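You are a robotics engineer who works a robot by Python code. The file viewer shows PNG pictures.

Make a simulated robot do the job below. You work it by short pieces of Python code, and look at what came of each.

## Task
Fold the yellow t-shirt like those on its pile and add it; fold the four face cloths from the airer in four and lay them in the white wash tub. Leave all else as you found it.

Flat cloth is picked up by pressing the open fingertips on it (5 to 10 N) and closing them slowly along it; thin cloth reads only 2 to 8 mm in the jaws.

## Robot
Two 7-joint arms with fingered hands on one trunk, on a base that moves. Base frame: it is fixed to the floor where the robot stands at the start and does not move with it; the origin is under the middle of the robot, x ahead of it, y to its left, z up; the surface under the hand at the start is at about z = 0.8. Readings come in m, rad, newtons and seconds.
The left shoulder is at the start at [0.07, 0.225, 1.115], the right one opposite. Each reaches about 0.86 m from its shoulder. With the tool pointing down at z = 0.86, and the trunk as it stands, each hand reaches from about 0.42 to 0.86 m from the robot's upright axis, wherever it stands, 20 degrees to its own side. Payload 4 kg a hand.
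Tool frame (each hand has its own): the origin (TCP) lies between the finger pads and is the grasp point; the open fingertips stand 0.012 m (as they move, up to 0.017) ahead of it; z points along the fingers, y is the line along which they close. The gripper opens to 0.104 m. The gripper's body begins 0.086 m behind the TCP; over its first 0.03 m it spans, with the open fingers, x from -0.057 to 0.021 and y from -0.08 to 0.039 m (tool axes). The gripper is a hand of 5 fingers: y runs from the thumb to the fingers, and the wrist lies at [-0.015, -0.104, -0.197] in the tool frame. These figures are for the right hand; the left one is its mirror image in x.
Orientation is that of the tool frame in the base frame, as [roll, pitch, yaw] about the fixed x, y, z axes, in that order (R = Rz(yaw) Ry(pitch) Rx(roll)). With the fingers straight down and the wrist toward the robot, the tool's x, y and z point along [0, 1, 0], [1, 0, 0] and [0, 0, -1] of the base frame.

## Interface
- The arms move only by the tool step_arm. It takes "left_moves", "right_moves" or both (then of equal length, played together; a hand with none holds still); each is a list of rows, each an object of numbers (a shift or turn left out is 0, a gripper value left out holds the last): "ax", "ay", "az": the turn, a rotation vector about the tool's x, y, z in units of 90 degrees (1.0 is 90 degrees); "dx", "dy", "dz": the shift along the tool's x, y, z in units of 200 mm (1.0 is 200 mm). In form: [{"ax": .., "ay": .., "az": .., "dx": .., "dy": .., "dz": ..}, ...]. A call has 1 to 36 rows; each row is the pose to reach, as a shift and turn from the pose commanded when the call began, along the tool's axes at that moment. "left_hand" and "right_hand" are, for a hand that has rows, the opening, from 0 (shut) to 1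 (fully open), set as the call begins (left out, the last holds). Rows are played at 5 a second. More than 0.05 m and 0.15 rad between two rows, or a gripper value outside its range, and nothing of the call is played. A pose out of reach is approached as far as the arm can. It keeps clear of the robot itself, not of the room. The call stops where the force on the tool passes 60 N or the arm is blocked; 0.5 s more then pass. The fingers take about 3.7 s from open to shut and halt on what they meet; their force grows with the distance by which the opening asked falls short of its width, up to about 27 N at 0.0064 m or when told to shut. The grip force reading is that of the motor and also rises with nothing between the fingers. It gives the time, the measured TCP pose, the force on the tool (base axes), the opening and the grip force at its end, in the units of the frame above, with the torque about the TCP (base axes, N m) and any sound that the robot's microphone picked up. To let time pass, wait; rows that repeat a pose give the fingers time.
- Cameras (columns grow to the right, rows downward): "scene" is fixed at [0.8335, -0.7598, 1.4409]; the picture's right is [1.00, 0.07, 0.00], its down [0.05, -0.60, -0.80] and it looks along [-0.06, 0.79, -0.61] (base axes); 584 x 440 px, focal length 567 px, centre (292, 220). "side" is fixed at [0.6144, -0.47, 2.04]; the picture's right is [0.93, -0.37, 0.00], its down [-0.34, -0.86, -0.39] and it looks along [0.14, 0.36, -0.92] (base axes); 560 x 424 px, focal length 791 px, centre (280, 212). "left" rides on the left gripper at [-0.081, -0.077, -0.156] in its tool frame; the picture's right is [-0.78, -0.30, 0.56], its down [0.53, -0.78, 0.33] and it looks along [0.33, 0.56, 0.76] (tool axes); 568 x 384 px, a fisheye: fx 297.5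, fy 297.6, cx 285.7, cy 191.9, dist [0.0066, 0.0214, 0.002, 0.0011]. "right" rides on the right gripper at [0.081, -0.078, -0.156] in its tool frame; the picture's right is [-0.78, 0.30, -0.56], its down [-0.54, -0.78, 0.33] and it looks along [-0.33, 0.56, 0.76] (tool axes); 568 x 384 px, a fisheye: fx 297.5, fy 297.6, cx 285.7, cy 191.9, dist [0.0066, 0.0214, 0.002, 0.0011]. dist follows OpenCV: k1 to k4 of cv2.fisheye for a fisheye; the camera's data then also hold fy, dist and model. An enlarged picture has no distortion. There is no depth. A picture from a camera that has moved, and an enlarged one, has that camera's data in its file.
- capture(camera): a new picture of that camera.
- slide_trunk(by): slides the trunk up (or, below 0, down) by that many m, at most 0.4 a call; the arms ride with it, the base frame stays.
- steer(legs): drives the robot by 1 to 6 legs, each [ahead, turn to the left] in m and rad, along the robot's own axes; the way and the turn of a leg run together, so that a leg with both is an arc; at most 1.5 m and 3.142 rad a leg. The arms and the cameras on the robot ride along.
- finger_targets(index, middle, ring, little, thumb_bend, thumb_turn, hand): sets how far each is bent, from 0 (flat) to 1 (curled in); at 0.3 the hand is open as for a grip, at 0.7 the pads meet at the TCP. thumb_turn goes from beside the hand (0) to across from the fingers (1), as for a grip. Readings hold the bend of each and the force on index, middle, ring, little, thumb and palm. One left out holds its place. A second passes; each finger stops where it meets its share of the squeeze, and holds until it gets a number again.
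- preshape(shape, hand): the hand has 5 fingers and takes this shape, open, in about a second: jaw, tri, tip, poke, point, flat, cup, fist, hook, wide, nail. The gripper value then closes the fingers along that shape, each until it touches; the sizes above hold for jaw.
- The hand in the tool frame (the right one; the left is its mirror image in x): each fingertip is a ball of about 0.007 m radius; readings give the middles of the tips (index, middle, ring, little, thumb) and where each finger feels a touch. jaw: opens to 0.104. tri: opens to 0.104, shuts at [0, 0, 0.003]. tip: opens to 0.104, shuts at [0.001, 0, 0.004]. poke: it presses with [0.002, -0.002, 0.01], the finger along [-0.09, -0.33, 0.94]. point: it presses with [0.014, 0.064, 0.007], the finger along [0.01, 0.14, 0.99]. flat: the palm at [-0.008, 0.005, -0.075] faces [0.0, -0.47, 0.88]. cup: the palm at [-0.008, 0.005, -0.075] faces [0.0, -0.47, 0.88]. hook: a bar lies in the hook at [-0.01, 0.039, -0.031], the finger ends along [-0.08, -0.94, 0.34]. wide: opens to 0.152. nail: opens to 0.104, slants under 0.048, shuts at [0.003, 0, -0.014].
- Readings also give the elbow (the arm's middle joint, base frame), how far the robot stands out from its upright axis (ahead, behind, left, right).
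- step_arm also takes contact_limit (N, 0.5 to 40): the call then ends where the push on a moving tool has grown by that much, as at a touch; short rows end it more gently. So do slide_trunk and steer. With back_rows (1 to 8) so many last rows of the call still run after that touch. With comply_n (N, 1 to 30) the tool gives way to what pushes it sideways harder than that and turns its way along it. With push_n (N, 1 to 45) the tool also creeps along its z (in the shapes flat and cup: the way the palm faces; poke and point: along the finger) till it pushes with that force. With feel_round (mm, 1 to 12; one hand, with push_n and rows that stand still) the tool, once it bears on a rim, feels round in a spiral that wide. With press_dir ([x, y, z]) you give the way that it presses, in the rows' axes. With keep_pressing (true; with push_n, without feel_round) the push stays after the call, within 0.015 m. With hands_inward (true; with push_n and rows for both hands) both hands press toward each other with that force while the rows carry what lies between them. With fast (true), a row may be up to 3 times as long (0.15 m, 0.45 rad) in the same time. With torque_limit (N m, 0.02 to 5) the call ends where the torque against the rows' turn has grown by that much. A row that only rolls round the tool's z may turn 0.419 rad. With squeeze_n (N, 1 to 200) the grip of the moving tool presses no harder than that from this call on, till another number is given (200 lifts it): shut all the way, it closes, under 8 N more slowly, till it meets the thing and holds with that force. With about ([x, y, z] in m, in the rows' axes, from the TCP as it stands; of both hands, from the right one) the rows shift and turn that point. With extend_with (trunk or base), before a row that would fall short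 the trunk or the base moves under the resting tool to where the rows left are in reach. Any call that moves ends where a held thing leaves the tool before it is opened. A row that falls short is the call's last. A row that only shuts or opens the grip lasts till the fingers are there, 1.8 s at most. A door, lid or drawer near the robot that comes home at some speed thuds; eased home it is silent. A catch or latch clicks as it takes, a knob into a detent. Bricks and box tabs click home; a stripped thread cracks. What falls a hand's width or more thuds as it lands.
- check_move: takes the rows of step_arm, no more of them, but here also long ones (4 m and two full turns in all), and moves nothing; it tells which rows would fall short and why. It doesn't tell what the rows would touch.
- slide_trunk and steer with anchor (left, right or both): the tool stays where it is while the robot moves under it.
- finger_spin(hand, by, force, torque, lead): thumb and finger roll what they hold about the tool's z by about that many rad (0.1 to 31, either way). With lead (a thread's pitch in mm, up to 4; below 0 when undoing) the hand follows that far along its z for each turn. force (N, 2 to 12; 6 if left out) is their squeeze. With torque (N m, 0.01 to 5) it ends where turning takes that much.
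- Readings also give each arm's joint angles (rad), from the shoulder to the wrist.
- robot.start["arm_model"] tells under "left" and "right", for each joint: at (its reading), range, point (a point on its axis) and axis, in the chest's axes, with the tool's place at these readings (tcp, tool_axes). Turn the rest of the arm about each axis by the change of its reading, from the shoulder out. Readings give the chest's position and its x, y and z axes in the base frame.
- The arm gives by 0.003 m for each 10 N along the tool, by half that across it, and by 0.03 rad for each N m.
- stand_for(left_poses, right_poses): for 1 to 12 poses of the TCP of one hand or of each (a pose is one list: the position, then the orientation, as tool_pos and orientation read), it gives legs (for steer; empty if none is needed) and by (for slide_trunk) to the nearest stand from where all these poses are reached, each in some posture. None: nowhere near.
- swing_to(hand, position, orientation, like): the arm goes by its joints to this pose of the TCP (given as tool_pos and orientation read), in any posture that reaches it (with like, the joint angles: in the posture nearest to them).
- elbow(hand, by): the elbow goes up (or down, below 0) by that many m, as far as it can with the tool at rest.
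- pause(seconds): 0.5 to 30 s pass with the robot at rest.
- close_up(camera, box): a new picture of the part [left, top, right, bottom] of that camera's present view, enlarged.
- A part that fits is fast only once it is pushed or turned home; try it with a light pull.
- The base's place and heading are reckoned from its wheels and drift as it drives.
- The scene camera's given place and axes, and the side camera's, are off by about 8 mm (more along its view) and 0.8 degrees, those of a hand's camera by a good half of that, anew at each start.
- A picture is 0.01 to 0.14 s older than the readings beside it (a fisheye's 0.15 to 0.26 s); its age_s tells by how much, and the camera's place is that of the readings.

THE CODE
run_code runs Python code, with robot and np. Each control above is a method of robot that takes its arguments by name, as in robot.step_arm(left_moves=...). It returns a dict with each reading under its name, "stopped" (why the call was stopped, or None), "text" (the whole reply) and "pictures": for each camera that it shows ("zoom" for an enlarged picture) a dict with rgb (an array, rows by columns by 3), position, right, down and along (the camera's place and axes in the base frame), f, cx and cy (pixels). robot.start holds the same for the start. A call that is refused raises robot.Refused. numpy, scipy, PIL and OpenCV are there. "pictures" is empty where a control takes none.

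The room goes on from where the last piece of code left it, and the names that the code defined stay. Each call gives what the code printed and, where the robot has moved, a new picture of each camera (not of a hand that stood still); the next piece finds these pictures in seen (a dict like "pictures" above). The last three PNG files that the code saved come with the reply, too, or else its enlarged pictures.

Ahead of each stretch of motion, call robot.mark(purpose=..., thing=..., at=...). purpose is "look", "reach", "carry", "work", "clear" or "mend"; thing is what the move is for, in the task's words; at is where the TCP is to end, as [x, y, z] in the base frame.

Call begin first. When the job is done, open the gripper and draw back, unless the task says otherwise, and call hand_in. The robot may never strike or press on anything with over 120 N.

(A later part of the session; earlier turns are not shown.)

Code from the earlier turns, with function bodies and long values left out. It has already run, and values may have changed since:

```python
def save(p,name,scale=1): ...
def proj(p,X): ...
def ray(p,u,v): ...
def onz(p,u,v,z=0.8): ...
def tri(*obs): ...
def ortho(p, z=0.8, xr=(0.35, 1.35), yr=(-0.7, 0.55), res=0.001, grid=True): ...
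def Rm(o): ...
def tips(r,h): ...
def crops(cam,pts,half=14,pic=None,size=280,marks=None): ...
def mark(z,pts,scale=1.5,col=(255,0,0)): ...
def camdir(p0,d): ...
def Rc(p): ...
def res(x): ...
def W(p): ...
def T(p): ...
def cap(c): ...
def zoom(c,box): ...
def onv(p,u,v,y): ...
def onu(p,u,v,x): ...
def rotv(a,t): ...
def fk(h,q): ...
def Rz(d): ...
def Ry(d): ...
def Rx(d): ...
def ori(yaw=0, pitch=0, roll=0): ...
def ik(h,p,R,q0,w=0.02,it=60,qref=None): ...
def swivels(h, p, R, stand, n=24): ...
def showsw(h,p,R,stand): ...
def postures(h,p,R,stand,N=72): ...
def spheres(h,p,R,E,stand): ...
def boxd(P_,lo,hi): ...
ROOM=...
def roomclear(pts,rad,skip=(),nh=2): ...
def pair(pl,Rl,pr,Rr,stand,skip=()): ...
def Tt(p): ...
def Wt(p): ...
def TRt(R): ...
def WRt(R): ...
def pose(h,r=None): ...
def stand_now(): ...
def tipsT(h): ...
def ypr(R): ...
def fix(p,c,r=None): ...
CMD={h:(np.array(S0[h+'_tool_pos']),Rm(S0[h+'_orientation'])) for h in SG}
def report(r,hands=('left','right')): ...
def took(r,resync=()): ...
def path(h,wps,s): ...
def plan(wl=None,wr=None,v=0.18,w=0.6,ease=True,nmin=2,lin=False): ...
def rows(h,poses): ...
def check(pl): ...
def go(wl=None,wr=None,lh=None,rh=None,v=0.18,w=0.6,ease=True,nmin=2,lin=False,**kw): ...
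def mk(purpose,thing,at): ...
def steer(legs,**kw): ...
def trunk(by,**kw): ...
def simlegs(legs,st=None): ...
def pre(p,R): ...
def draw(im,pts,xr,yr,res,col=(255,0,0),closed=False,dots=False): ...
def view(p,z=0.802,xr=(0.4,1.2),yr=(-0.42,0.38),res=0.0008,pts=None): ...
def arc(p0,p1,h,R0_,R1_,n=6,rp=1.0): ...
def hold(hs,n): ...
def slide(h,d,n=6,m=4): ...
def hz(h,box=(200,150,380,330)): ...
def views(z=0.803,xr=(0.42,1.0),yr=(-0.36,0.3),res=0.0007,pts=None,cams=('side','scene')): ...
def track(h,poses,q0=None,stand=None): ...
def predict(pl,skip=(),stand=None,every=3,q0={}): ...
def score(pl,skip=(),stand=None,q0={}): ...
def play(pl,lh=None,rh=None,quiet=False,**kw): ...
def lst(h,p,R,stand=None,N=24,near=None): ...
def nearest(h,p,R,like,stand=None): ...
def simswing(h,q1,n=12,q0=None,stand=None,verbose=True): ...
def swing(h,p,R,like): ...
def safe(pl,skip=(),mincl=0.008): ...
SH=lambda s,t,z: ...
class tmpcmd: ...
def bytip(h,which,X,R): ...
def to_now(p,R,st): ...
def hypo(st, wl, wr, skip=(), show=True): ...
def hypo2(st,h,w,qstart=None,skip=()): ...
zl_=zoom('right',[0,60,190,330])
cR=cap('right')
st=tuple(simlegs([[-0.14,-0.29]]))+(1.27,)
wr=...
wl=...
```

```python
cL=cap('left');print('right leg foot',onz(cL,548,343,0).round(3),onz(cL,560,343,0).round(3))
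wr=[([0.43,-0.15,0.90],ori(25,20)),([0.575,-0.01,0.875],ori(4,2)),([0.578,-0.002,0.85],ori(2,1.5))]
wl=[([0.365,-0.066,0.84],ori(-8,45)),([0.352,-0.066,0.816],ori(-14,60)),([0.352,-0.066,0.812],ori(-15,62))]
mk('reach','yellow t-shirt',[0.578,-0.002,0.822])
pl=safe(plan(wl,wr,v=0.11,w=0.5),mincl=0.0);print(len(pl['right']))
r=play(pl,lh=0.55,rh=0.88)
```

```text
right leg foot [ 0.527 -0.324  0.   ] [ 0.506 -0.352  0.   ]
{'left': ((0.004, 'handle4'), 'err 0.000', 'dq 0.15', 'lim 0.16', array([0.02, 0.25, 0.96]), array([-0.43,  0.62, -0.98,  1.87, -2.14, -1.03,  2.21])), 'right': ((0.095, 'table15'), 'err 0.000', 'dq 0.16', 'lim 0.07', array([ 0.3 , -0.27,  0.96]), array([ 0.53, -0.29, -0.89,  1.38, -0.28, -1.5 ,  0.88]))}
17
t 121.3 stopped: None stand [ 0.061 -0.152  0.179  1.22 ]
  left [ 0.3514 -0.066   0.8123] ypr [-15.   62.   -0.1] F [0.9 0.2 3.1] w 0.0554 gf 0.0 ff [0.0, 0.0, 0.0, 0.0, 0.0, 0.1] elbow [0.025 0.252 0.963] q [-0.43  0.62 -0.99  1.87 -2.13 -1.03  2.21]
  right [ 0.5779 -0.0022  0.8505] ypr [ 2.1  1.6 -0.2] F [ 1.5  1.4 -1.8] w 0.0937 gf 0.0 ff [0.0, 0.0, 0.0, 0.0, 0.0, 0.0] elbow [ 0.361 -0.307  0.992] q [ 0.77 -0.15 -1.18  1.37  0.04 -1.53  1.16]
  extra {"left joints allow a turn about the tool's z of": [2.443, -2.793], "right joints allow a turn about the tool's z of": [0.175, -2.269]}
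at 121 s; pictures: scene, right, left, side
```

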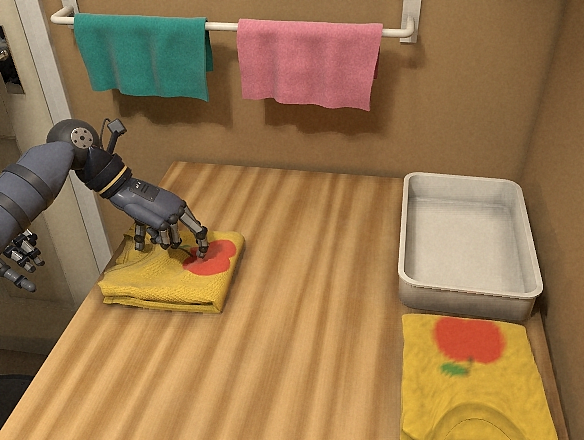

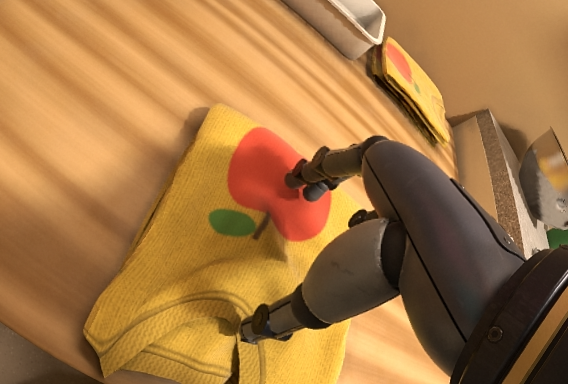

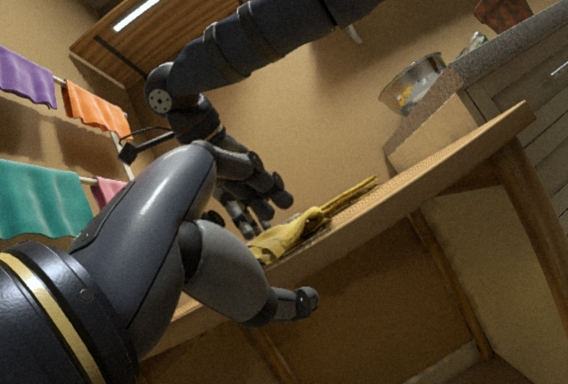

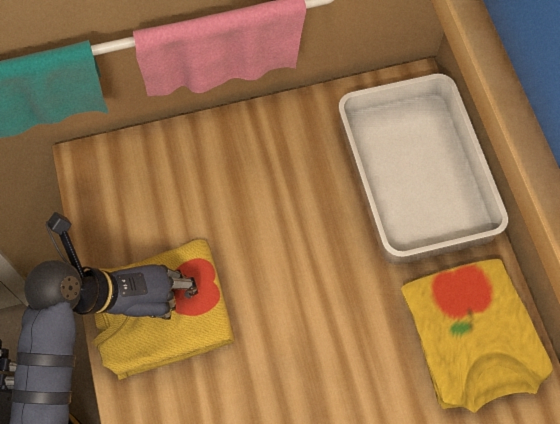

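```python
zU4=zoom('left',[0,20,170,250]);save(zU4,'c.png',1.7)
mk('work','yellow t-shirt',[0.497,-0.165,0.822])
r=go(None,[([0.578,-0.002,0.829],None)],v=0.06,quiet=True)
r=play(hold(['right'],6),push_n=5)
print(tipsT('right').round(3)[[0,1,4]])
p0,Rr=Tt(CMD['right'][0]),TRt(CMD['right'][1])
wr=[([0.54,-0.085,p0[2]],Rz(44)@Rr),([0.499,-0.165,p0[2]],Rz(87.5)@Rr)]
pl=plan(None,wr,v=0.06,w=0.45);print(score(pl));check(pl)
```

```text
t 123.9 stopped: None stand [ 0.061 -0.152  0.179  1.22 ]
  right [ 0.578 -0.002  0.82 ] ypr [ 2.1  1.6 -0.2] F [0.3 0.6 1.9] w 0.0853 gf 0.4 ff [0.1, 0.0, 0.0, 0.0, 0.0, 0.0] elbow [ 0.367 -0.313  0.996] q [ 0.8  -0.13 -1.28  1.31  0.09 -1.46  1.24]
  extra {'left_mean force': [1.16, 0.29, 3.46], 'right_mean force': [0.43, 0.4, 0.73], "right joints allow a turn about the tool's z of": [0.175, -2.094]}
[[ 0.627  0.009  0.818]
 [ 0.628 -0.009  0.817]
 [ 0.53  -0.004  0.815]]
{'right': ((0.064, 'table15'), 'err 0.000', 'dq 0.15', 'lim 0.28', array([ 0.37, -0.55,  1.07]), array([ 1.03,  0.6 , -1.51,  1.73,  1.43, -0.8 , -0.57]))}
20 rows: every row is in reach
right fingertips at the last pose, as now bent (base frame): [[0.474, -0.169, 0.816], [0.492, -0.172, 0.816], [0.501, -0.231, 0.875], [0.512, -0.233, 0.881], [0.472, -0.268, 0.814]]
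at 124 s; pictures: scene, right, side, c.png
```

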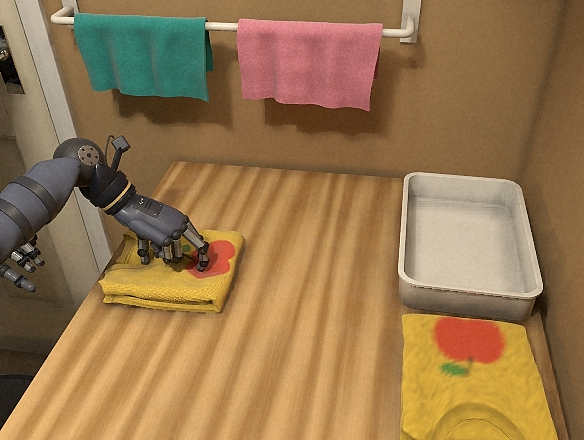

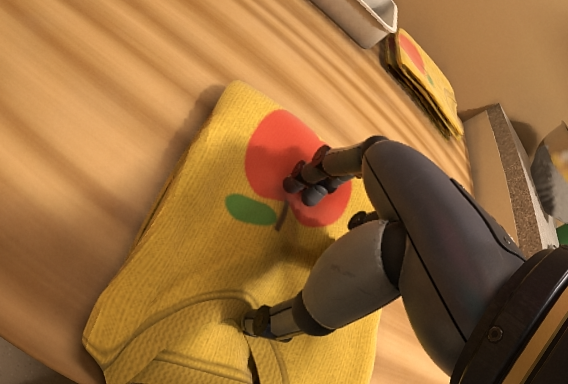

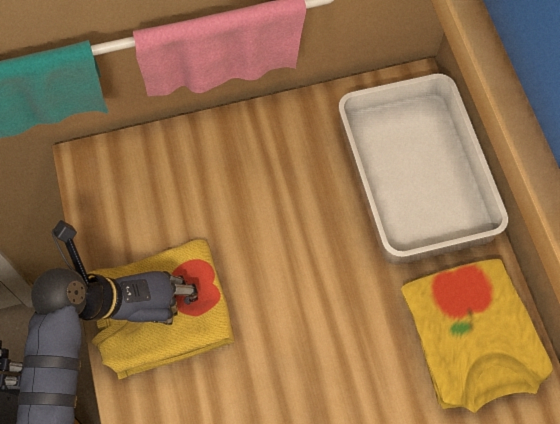

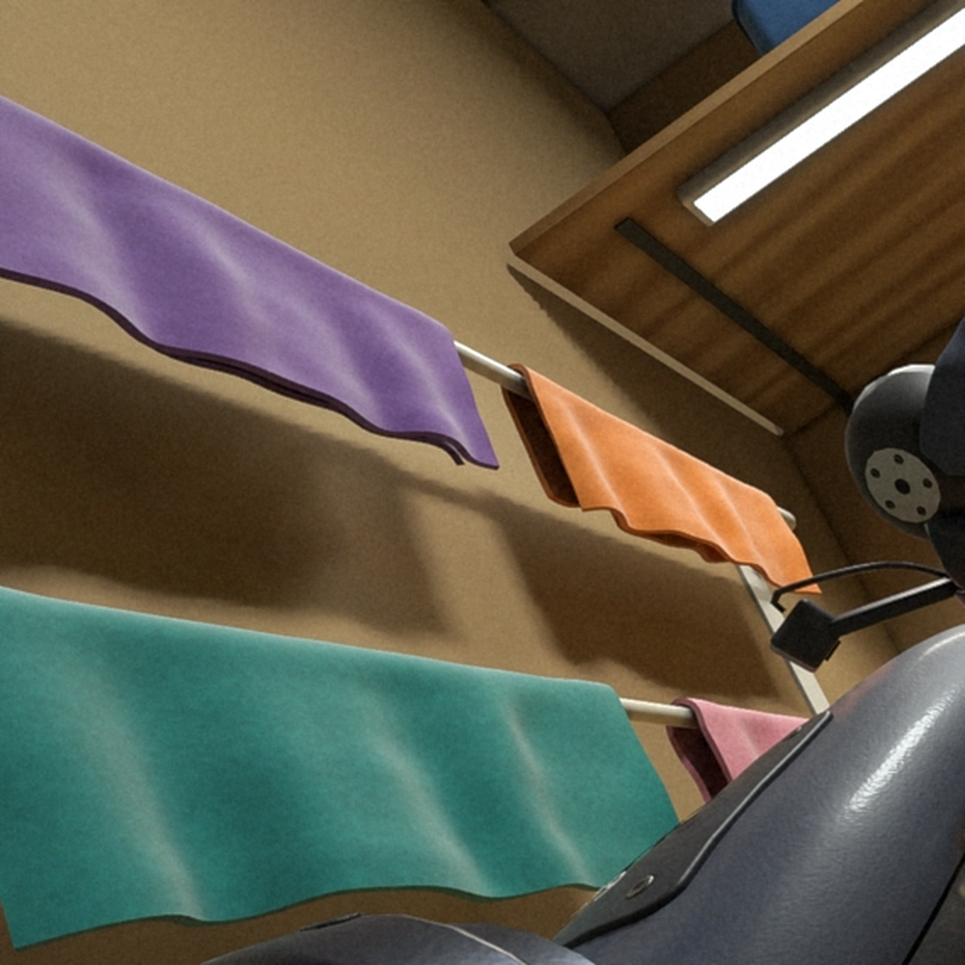

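```python
r=play(pl,push_n=5)
save(view(cap('scene'),0.82,(0.35,0.75),(-0.35,0.05),0.0005),'a.png');save(view(cap('right'),0.82,(0.35,0.75),(-0.35,0.05),0.0005),'b.png')
```

```text
t 128.5 stopped: None stand [ 0.061 -0.152  0.179  1.22 ]
  right [ 0.4994 -0.1642  0.8166] ypr [89.4  1.6 -0.2] F [2.6 3.2 6.6] w 0.0856 gf 0.3 ff [0.0, 0.1, 0.0, 0.0, 0.0, 0.0] elbow [ 0.372 -0.545  1.066] q [ 0.99  0.6  -1.47  1.73  1.41 -0.82 -0.58]
  extra {"right joints allow a turn about the tool's z of": [2.269, -2.793]}
at 129 s; pictures: scene, right, side, a.png, b.png
```

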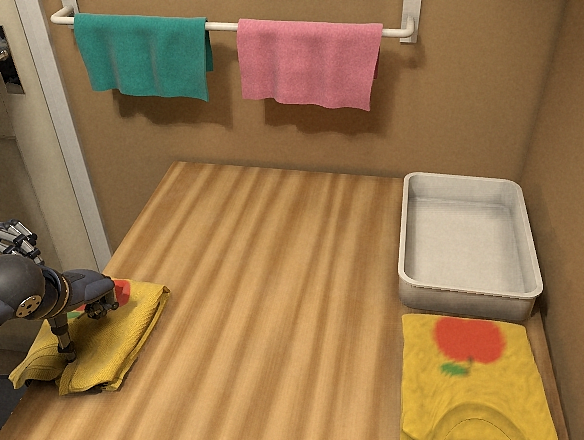

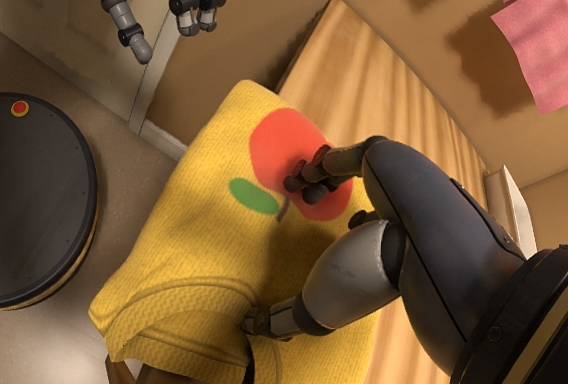

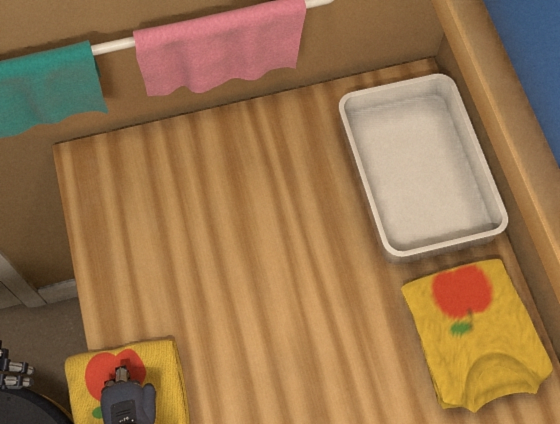

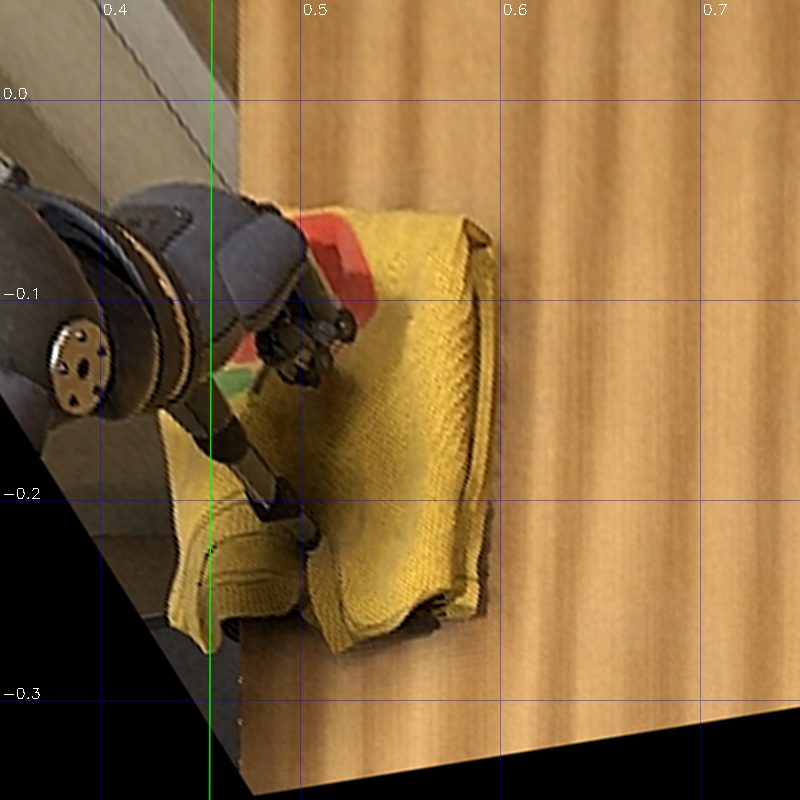

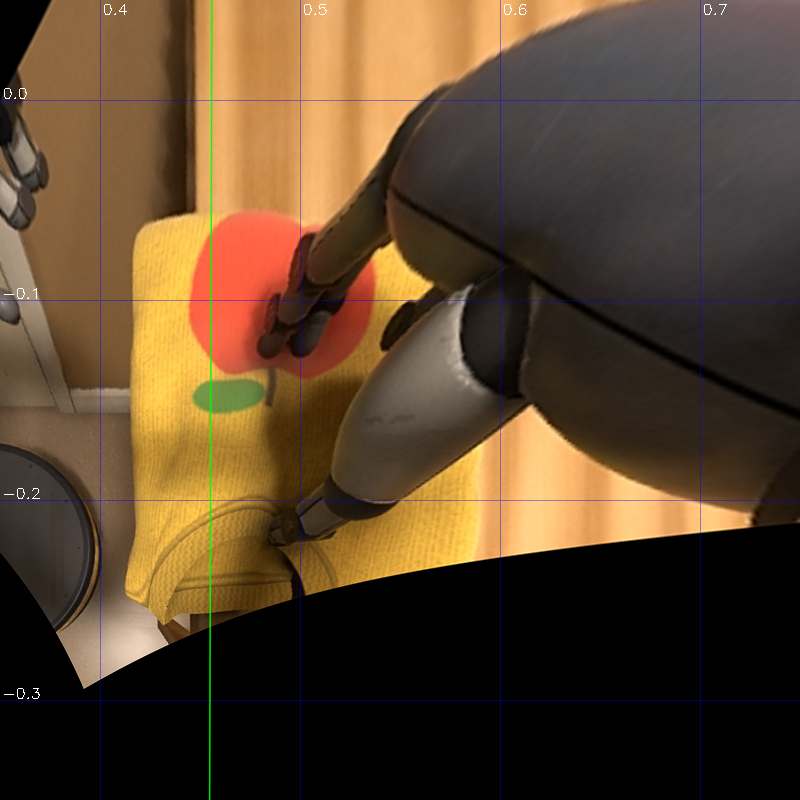

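```python
zl=zoom('left',[230,110,500,330]);save(zl,'a.png',1.8)
zr=zoom('right',[60,60,330,384]);save(zr,'b.png',1.6)
save(zoom('scene',[0,270,180,405]),'c.png',1.6)
```

```text
at 134 s; pictures: a.png, b.png, c.png
```

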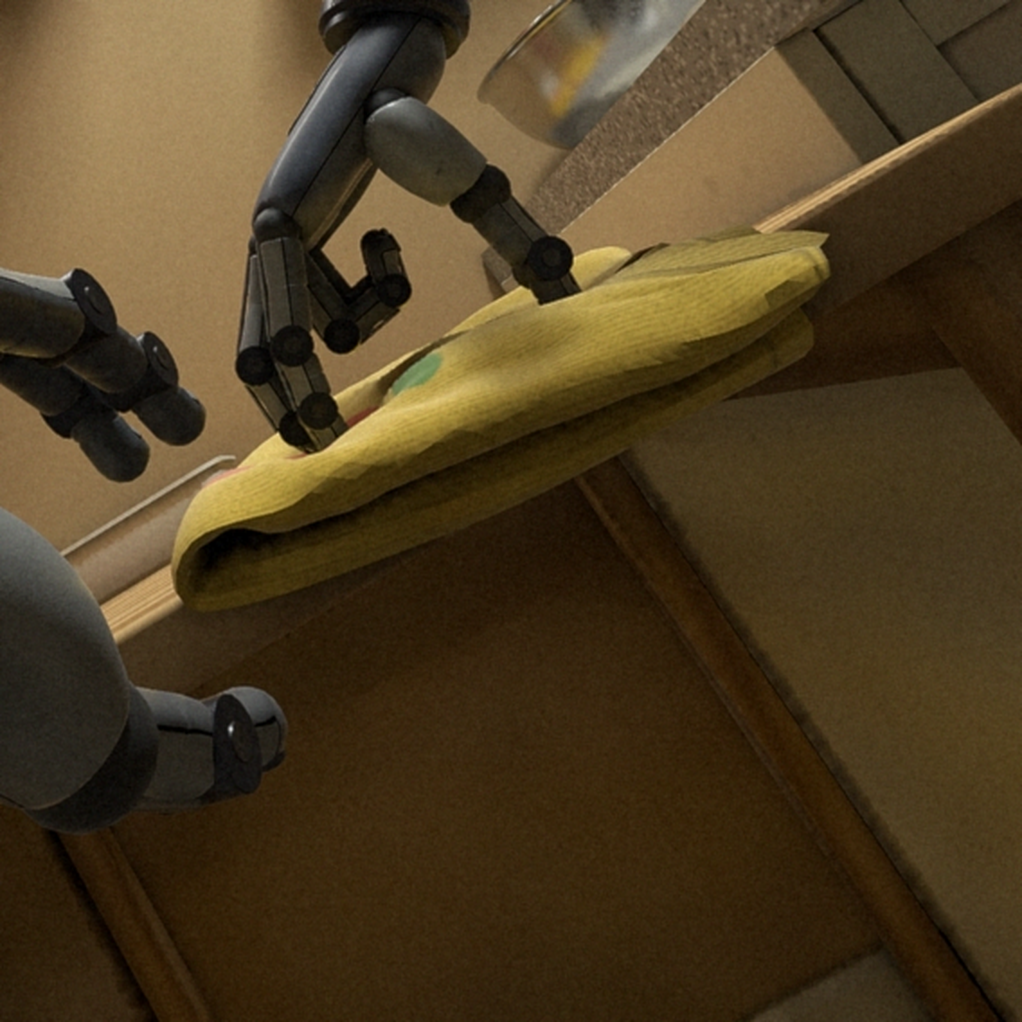

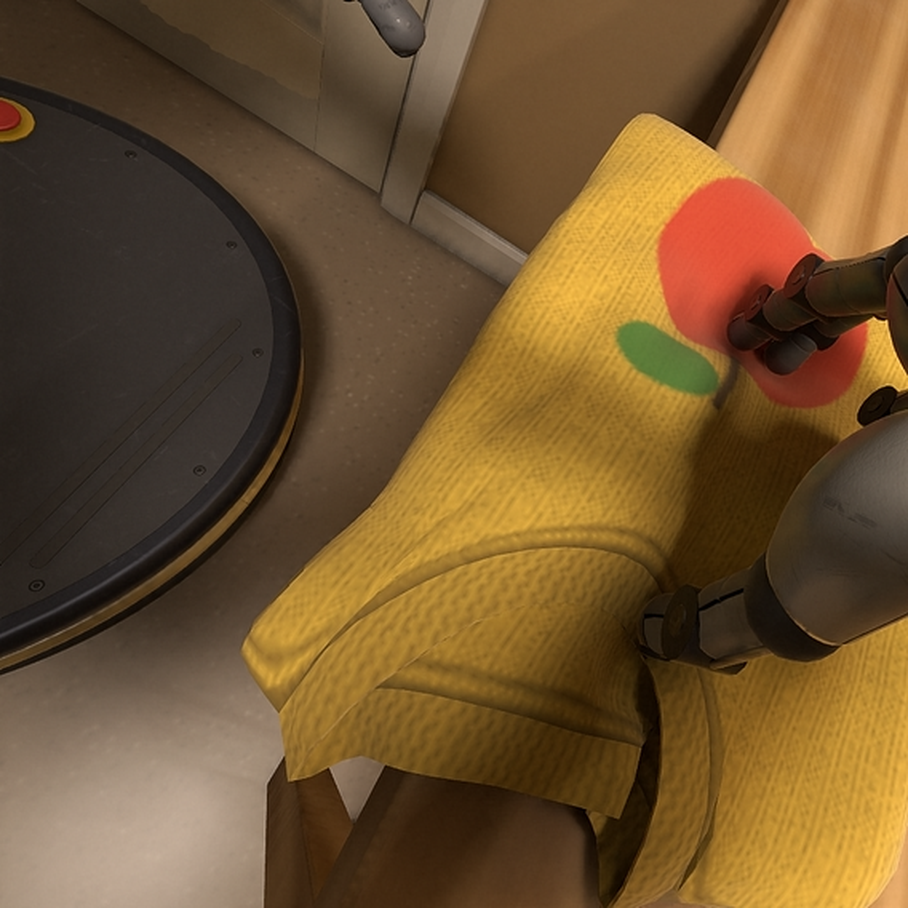

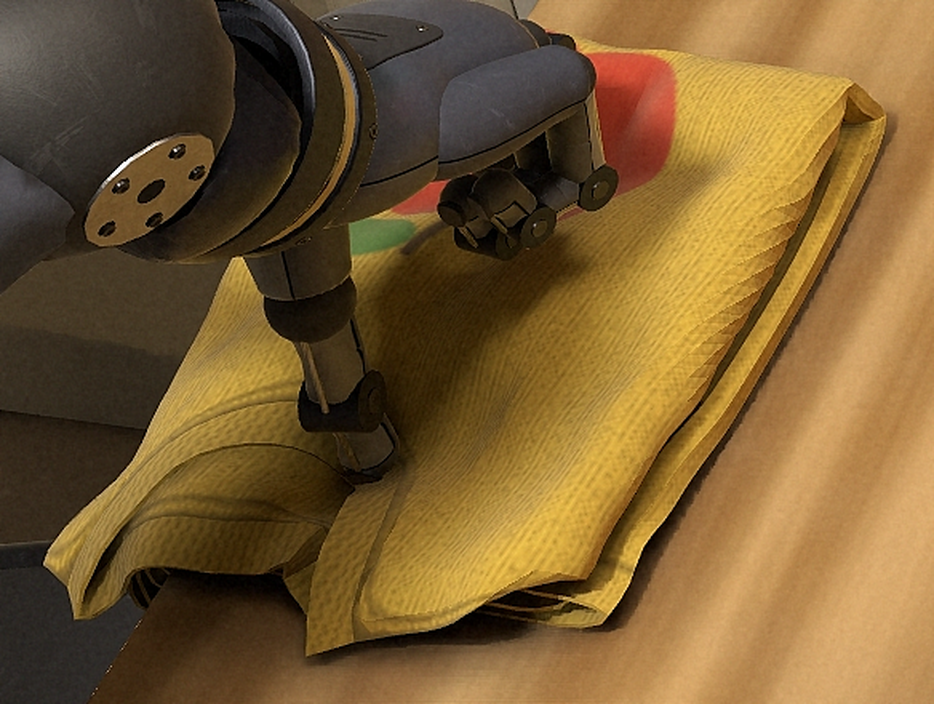

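```python
print('fold corner',tri((zl,178/1.8,560/1.8),(zr,638/1.6,118/1.6)))
print('shoulder corner',tri((zl,828/1.8,265/1.8),(zr,243/1.6,648/1.6)))
print('hem corner (u=.425)',onu(zl,812/1.8,335/1.8,0.425))
print('table edge, right cam',onz(zr,716/1.6,150/1.6,0.7994),onz(zr,780/1.6,10/1.6,0.7994),onz(zr,420/1.6,775/1.6,0.7994))
print('table edge, left cam',onu(zl,110/1.8,645/1.8,0.455),onu(zl,1000/1.8,108/1.8,0.455),'lower',onu(zl,200/1.8,690/1.8,0.455))
p0,Rr=Tt(CMD['right'][0]),TRt(CMD['right'][1])
wl=[([0.39,-0.078,0.809],ori(-18,62)),([0.441,-0.086,0.809],ori(-18,62))];wr=[(p0+[-0.008,0,0],None),(p0+[-0.008,0,0],None)]
pl=plan(wl,wr,v=0.07);print(score(pl));check(pl)
```

```text
fold corner (array([ 0.41867021, -0.05404641,  0.8105258 ]), [0.0029, 0.0029])
shoulder corner (array([ 0.41359882, -0.24633821,  0.78997595]), [0.0018, 0.0018])
hem corner (u=.425) [ 0.425      -0.23622629  0.77468662]
table edge, right cam [ 0.45311718 -0.02931374  0.7994    ] [0.44978328 0.10307818 0.7994    ] [ 0.45683216 -0.25857195  0.7994    ]
table edge, left cam [ 0.455      -0.01113712  0.79955335] [ 0.455      -0.33544122  0.79906619] lower [ 0.455      -0.02978866  0.77208343]
{'left': ((0.004, 'handle4'), 'err 0.000', 'dq 0.04', 'lim 0.65', array([0.07, 0.23, 0.94]), array([-0.23,  0.55, -0.93,  1.8 , -2.03, -0.84,  2.23])), 'right': ((0.058, 'table15'), 'err 0.000', 'dq 0.01', 'lim 0.77', array([ 0.37, -0.55,  1.06]), array([ 0.98,  0.6 , -1.48,  1.74,  1.39, -0.81, -0.56]))}
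8 rows: every row is in reach
left fingertips at the last pose, as now bent (base frame): [[0.443, -0.151, 0.839], [0.45, -0.134, 0.839], [0.391, -0.09, 0.829], [0.39, -0.078, 0.831], [0.415, -0.128, 0.776]]
right fingertips at the last pose, as now bent (base frame): [[0.468, -0.168, 0.81], [0.485, -0.17, 0.81], [0.493, -0.23, 0.87], [0.504, -0.232, 0.876], [0.464, -0.267, 0.809]]
at 137 s; pictures: scene, side
```

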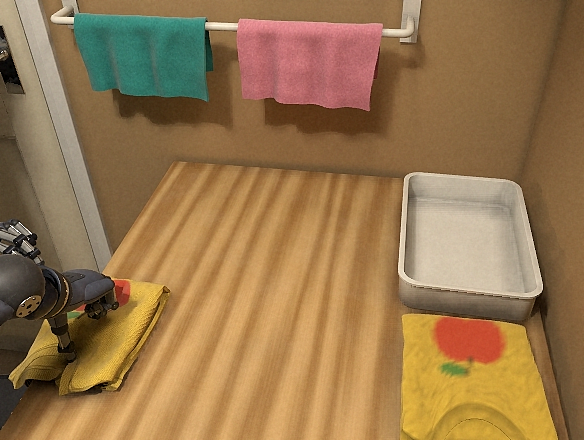

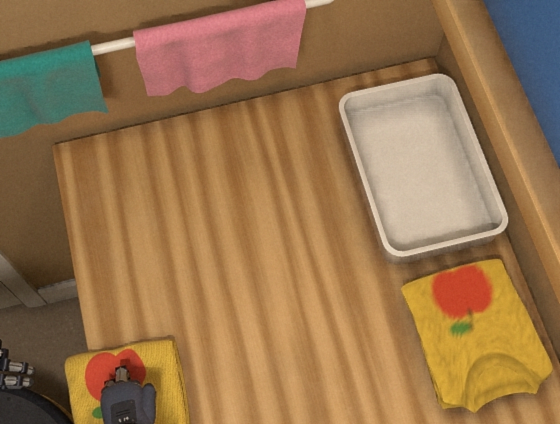

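```python
r=go(None,[(p0+[-0.006,0,0],None)],v=0.04,quiet=True)
RLg=ori(-18,62);RRg=ori(10,62)
thL=np.array([0.44,-0.087,0.757]);thR=np.array([0.44,-0.222,0.748])
def bythumb(X,R,w): return (np.array(X)-R@np.array([0,-(w/2+0.007),0.0025]),R)
gL=bythumb(thL,RLg,0.08);gR=bythumb(thR,RRg,0.08);print(gL[0],gR[0])
wr=[([0.49,-0.168,0.865],ori(86,4)),([0.42,-0.245,0.875],ori(45,35)),(gR[0]+[-0.085,-0.02,0.012],ori(14,60)),(gR[0]+[-0.04,-0.007,0],RRg),gR]
wl=[([0.352,-0.066,0.812],RLg),([0.355,-0.066,0.81],RLg),(gL[0]+[-0.085,0.022,0],RLg),(gL[0]+[-0.04,0.012,0],RLg),gL]
pl=plan(wl,wr,v=0.13,w=0.65);print(score(pl));check(pl);predict({'right':pl['right']},every=4)
```

```text
[ 0.45888588 -0.0931364   0.79967222] [ 0.45955611 -0.21855173  0.79067222]
{'left': ((-0.004, 'handle4'), 'err 0.000', 'dq 0.05', 'lim 0.64', array([0.09, 0.22, 0.93]), array([-0.18,  0.51, -0.93,  1.74, -2.03, -0.82,  2.25])), 'right': ((0.034, 'table15'), 'err 0.000', 'dq 0.30', 'lim 0.16', array([-0.03, -0.3 ,  0.94]), array([-0.58, -0.24, -0.09,  1.69, -0.46,  0.61,  0.17]))}
21 rows: every row is in reach
left fingertips at the last pose, as now bent (base frame): [[0.46, -0.16, 0.83], [0.467, -0.143, 0.83], [0.408, -0.099, 0.82], [0.407, -0.087, 0.822], [0.432, -0.137, 0.767]]
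right fingertips at the last pose, as now bent (base frame): [[0.457, -0.259, 0.832], [0.458, -0.276, 0.833], [0.379, -0.297, 0.811], [0.374, -0.309, 0.813], [0.41, -0.271, 0.745]]
right 3 [ 0.487 -0.171  0.867] elbow [ 0.35 -0.58  1.08] q [ 1.    0.72 -1.42  1.93  1.31 -0.76 -0.35] err 0.0 0.0 (0.113, 'table15')
right 7 [ 0.447 -0.225  0.874] elbow [ 0.22 -0.65  1.06] q [ 0.47  1.04 -1.14  2.25  0.55 -0.4   0.26] err 0.0 0.0 (0.117, 'table15')
right 11 [ 0.405 -0.245  0.865] elbow [ 0.01 -0.58  0.99] q [-0.55  0.68 -0.42  2.3  -0.29 -0.15  0.57] err 0.0 0.0 (0.118, 'table15')
right 15 [ 0.375 -0.239  0.804] elbow [-0.1  -0.34  0.98] q [-0.83 -0.11 -0.12  1.87 -0.46  0.64  0.24] err 0.0 0.0 (0.113, 'table15')
right 19 [ 0.455 -0.219  0.791] elbow [-0.03 -0.3   0.94] q [-0.6  -0.24 -0.09  1.7  -0.46  0.62  0.16] err 0.0 0.0 (0.038, 'table15')
right 20 [ 0.46  -0.219  0.791] elbow [-0.03 -0.3   0.94] q [-0.58 -0.24 -0.09  1.69 -0.46  0.61  0.17] err 0.0 0.0 (0.034, 'table15')
at 139 s; pictures: scene, right, side
```

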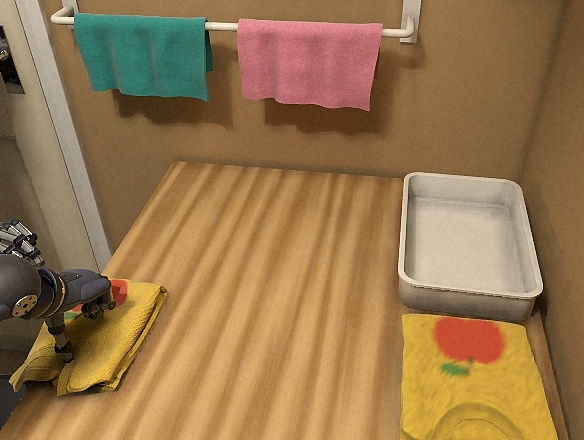

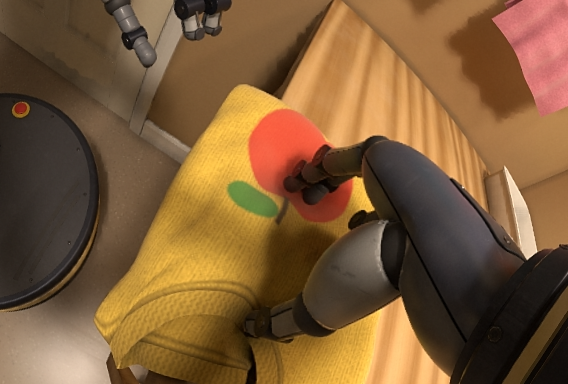

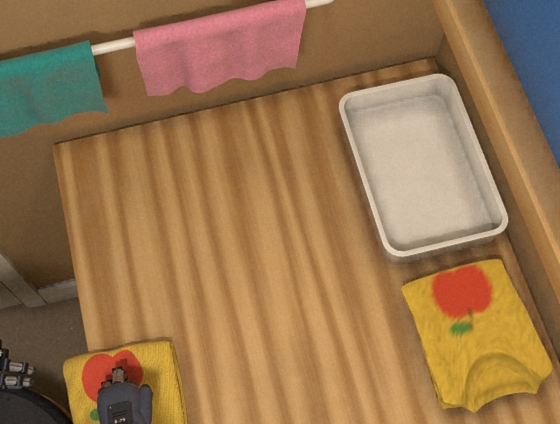

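```python
gL=bythumb([0.44,-0.089,0.774],RLg,0.06)
wl=[([0.354,-0.072,0.812],ori(-15,62)),([0.36,-0.076,0.81],ori(-16,62)),([0.375,-0.08,0.807],RLg),(gL[0]+[-0.04,0.008,0],RLg),gL]
mk('reach','yellow t-shirt',gR[0])
r=play(safe(plan(wl,wr,v=0.13,w=0.65),mincl=0.0),lh=0.58,rh=0.77)
print(tipsT('left').round(3)[[0,1,4]],tipsT('right').round(3)[[0,1,4]])
save(zoom('left',[180,120,440,370]),'a.png',1.4);save(zoom('right',[130,120,390,370]),'b.png',1.4)
```

```text
{'left': ((0.004, 'handle4'), 'err 0.000', 'dq 0.05', 'lim 0.64', array([0.08, 0.22, 0.93]), array([-0.2 ,  0.52, -0.93,  1.77, -2.02, -0.81,  2.23])), 'right': ((0.034, 'table15'), 'err 0.000', 'dq 0.29', 'lim 0.16', array([-0.03, -0.3 ,  0.94]), array([-0.58, -0.24, -0.09,  1.69, -0.46,  0.61,  0.16]))}
t 140.3 stopped: stopped in row 4 (right hand): the held thing left the tool; the commanded pose is now the measured one stand [ 0.06  -0.153  0.184  1.22 ]
  left [ 0.3533 -0.0729  0.8123] ypr [-15.   62.   -0.1] F [0.9 1.  2.4] w 0.0602 gf 0.1 ff [0.1, 0.0, 0.1, 0.0, 0.0, 0.1] elbow [0.025 0.248 0.959] q [-0.42  0.61 -0.99  1.87 -2.13 -1.02  2.2 ]
  right [ 0.485  -0.1721  0.8659] ypr [83.2  6.1 -0.6] F [ 1.9 -0.4 -1. ] w 0.0823 gf 0.1 ff [0.0, 0.0, 0.0, 0.0, 0.0, 0.1] elbow [ 0.353 -0.577  1.079] q [ 0.99  0.72 -1.41  1.93  1.33 -0.79 -0.36]
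  extra {"left joints allow a turn about the tool's z of": [2.443, -2.793], "right joints allow a turn about the tool's z of": [1.92, -2.967], 'stopped in row 4 (right hand)': 'the held thing left the tool; the commanded pose is now the measured one'}
[[ 0.372 -0.087  0.842]
 [ 0.376 -0.069  0.843]
 [ 0.339 -0.07   0.777]] [[ 0.481 -0.126  0.867]
 [ 0.5   -0.127  0.867]
 [ 0.48  -0.218  0.857]]
at 141 s; pictures: scene, right, left, side, a.png, b.png
```

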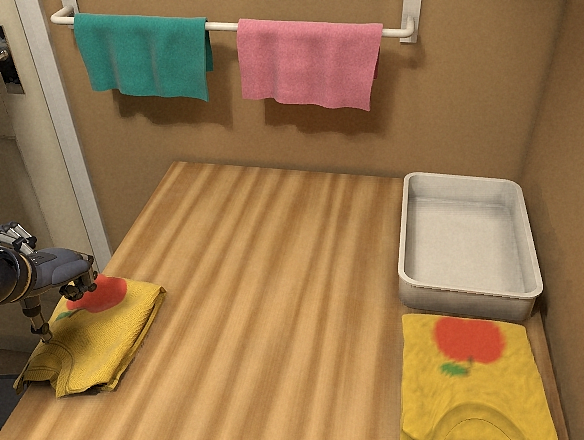

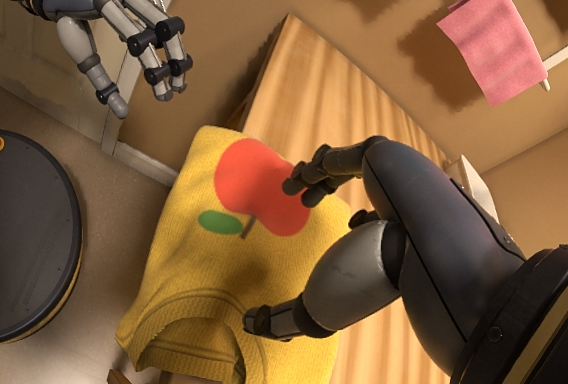

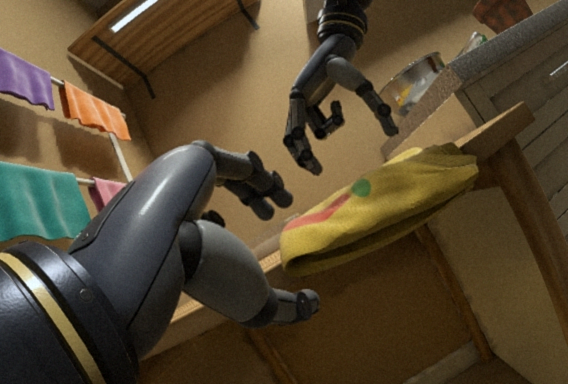

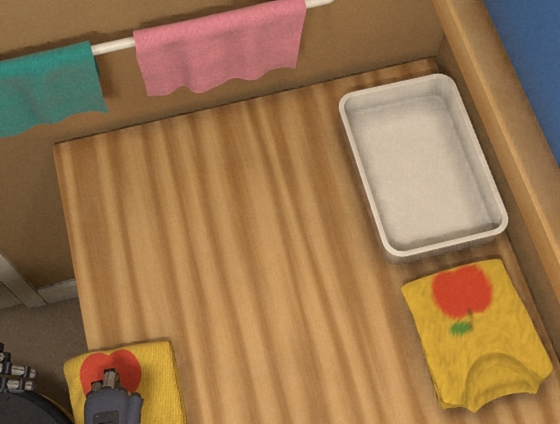

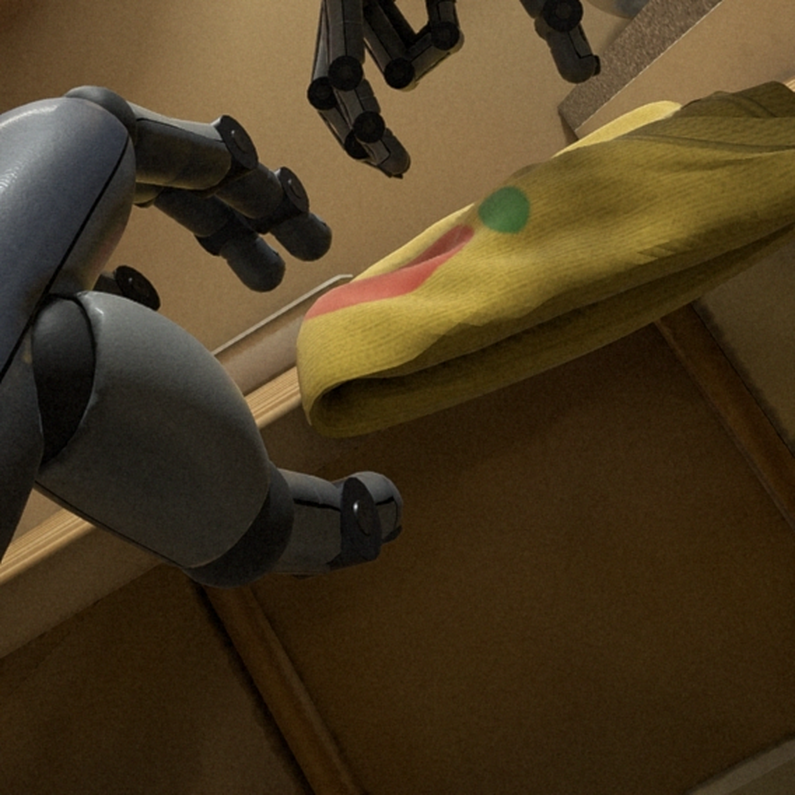

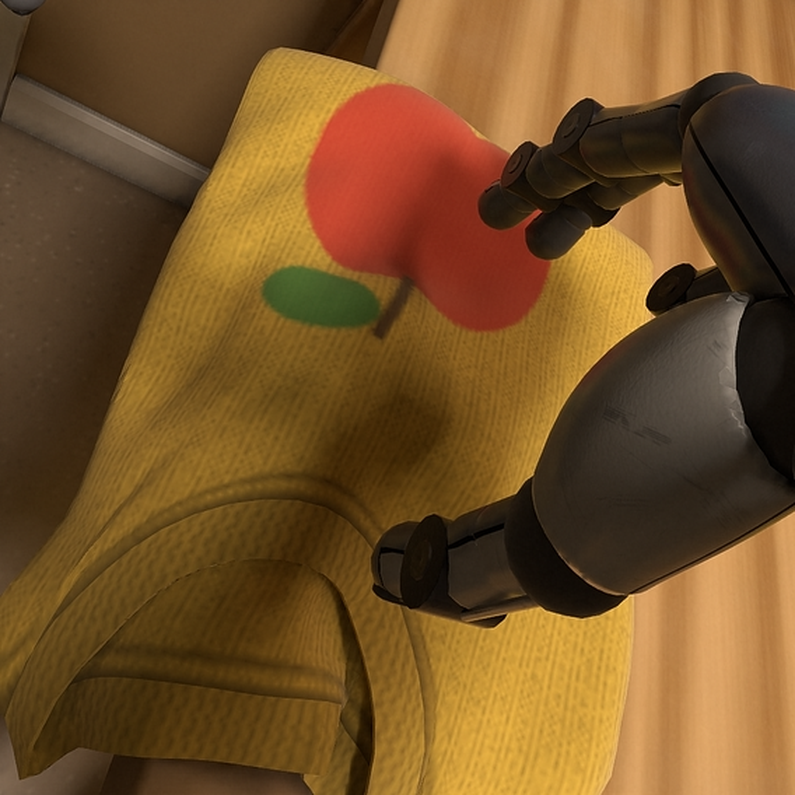

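```python
import inspect
print(wl); print(wr)
print(pose('left'),pose('right'),stand_now())
```

```text
[([0.354, -0.072, 0.812], array([[ 0.25881905,  0.45347471,  0.85286188],
       [ 0.96592583, -0.12150818, -0.22852365],
       [ 0.        ,  0.88294759, -0.46947156]])), ([0.36, -0.076, 0.81], array([[ 0.27563736,  0.45128503,  0.8487437 ],
       [ 0.9612617 , -0.1294039 , -0.24337334],
       [ 0.        ,  0.88294759, -0.46947156]])), ([0.375, -0.08, 0.807], array([[ 0.30901699,  0.44649399,  0.83973306],
       [ 0.95105652, -0.14507469, -0.27284581],
       [ 0.        ,  0.88294759, -0.46947156]])), (array([ 0.41442094, -0.08568565,  0.80784274]), array([[ 0.30901699,  0.44649399,  0.83973306],
       [ 0.95105652, -0.14507469, -0.27284581],
       [ 0.        ,  0.88294759, -0.46947156]])), (array([ 0.45442094, -0.09368565,  0.80784274]), array([[ 0.30901699,  0.44649399,  0.83973306],
       [ 0.95105652, -0.14507469, -0.27284581],
       [ 0.        ,  0.88294759, -0.46947156]]))]
[([0.49, -0.168, 0.865], array([[-0.99756405,  0.06958655,  0.00486597],
       [ 0.06975647,  0.99513403,  0.06958655],
       [ 0.        ,  0.06975647, -0.99756405]])), ([0.42, -0.245, 0.875], array([[-0.70710678,  0.57922797,  0.40557979],
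       [ 0.70710678,  0.57922797,  0.40557979],
       [ 0.        ,  0.57357644, -0.81915204]])), (array([ 0.37455611, -0.23855173,  0.80267222]), array([[-0.2419219 ,  0.48514786,  0.84030075],
       [ 0.97029573,  0.12096095,  0.20951051],
       [ 0.        ,  0.8660254 , -0.5       ]])), (array([ 0.41955611, -0.22555173,  0.79067222]), array([[-0.17364818,  0.46233923,  0.86953363],
       [ 0.98480775,  0.08152288,  0.15332224],
       [ 0.        ,  0.88294759, -0.46947156]])), (array([ 0.45955611, -0.21855173,  0.79067222]), array([[-0.17364818,  0.46233923,  0.86953363],
       [ 0.98480775,  0.08152288,  0.15332224],
       [ 0.        ,  0.88294759, -0.46947156]]))]
(array([ 0.3533271, -0.0728685,  0.8123   ]), array([[ 0.25898131,  0.453495  ,  0.85280183],
       [ 0.96588026, -0.11976679, -0.22963283],
       [-0.002     ,  0.88317507, -0.46903923]])) (array([ 0.4850116 , -0.17211285,  0.8659    ]), array([[-0.99290617,  0.11675637,  0.02247879],
       [ 0.11847932,  0.98744623,  0.10446337],
       [-0.00999983,  0.1063856 , -0.99427466]])) (np.float64(0.06046532374650456), np.float64(-0.15274958142080255), np.float64(0.1844436699352417), np.float64(1.2195))
at 141 s; pictures: none, as the robot has not moved
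```

```python
ps=cap('scene'); pd=cap('side'); pl_=cap('left'); pr_=cap('right')
save(ps['rgb'],'a.png',2); save(pl_['rgb'],'b.png',2); save(pr_['rgb'],'c.png',2)
```

```text
at 141 s; pictures: a.png, b.png, c.png
```

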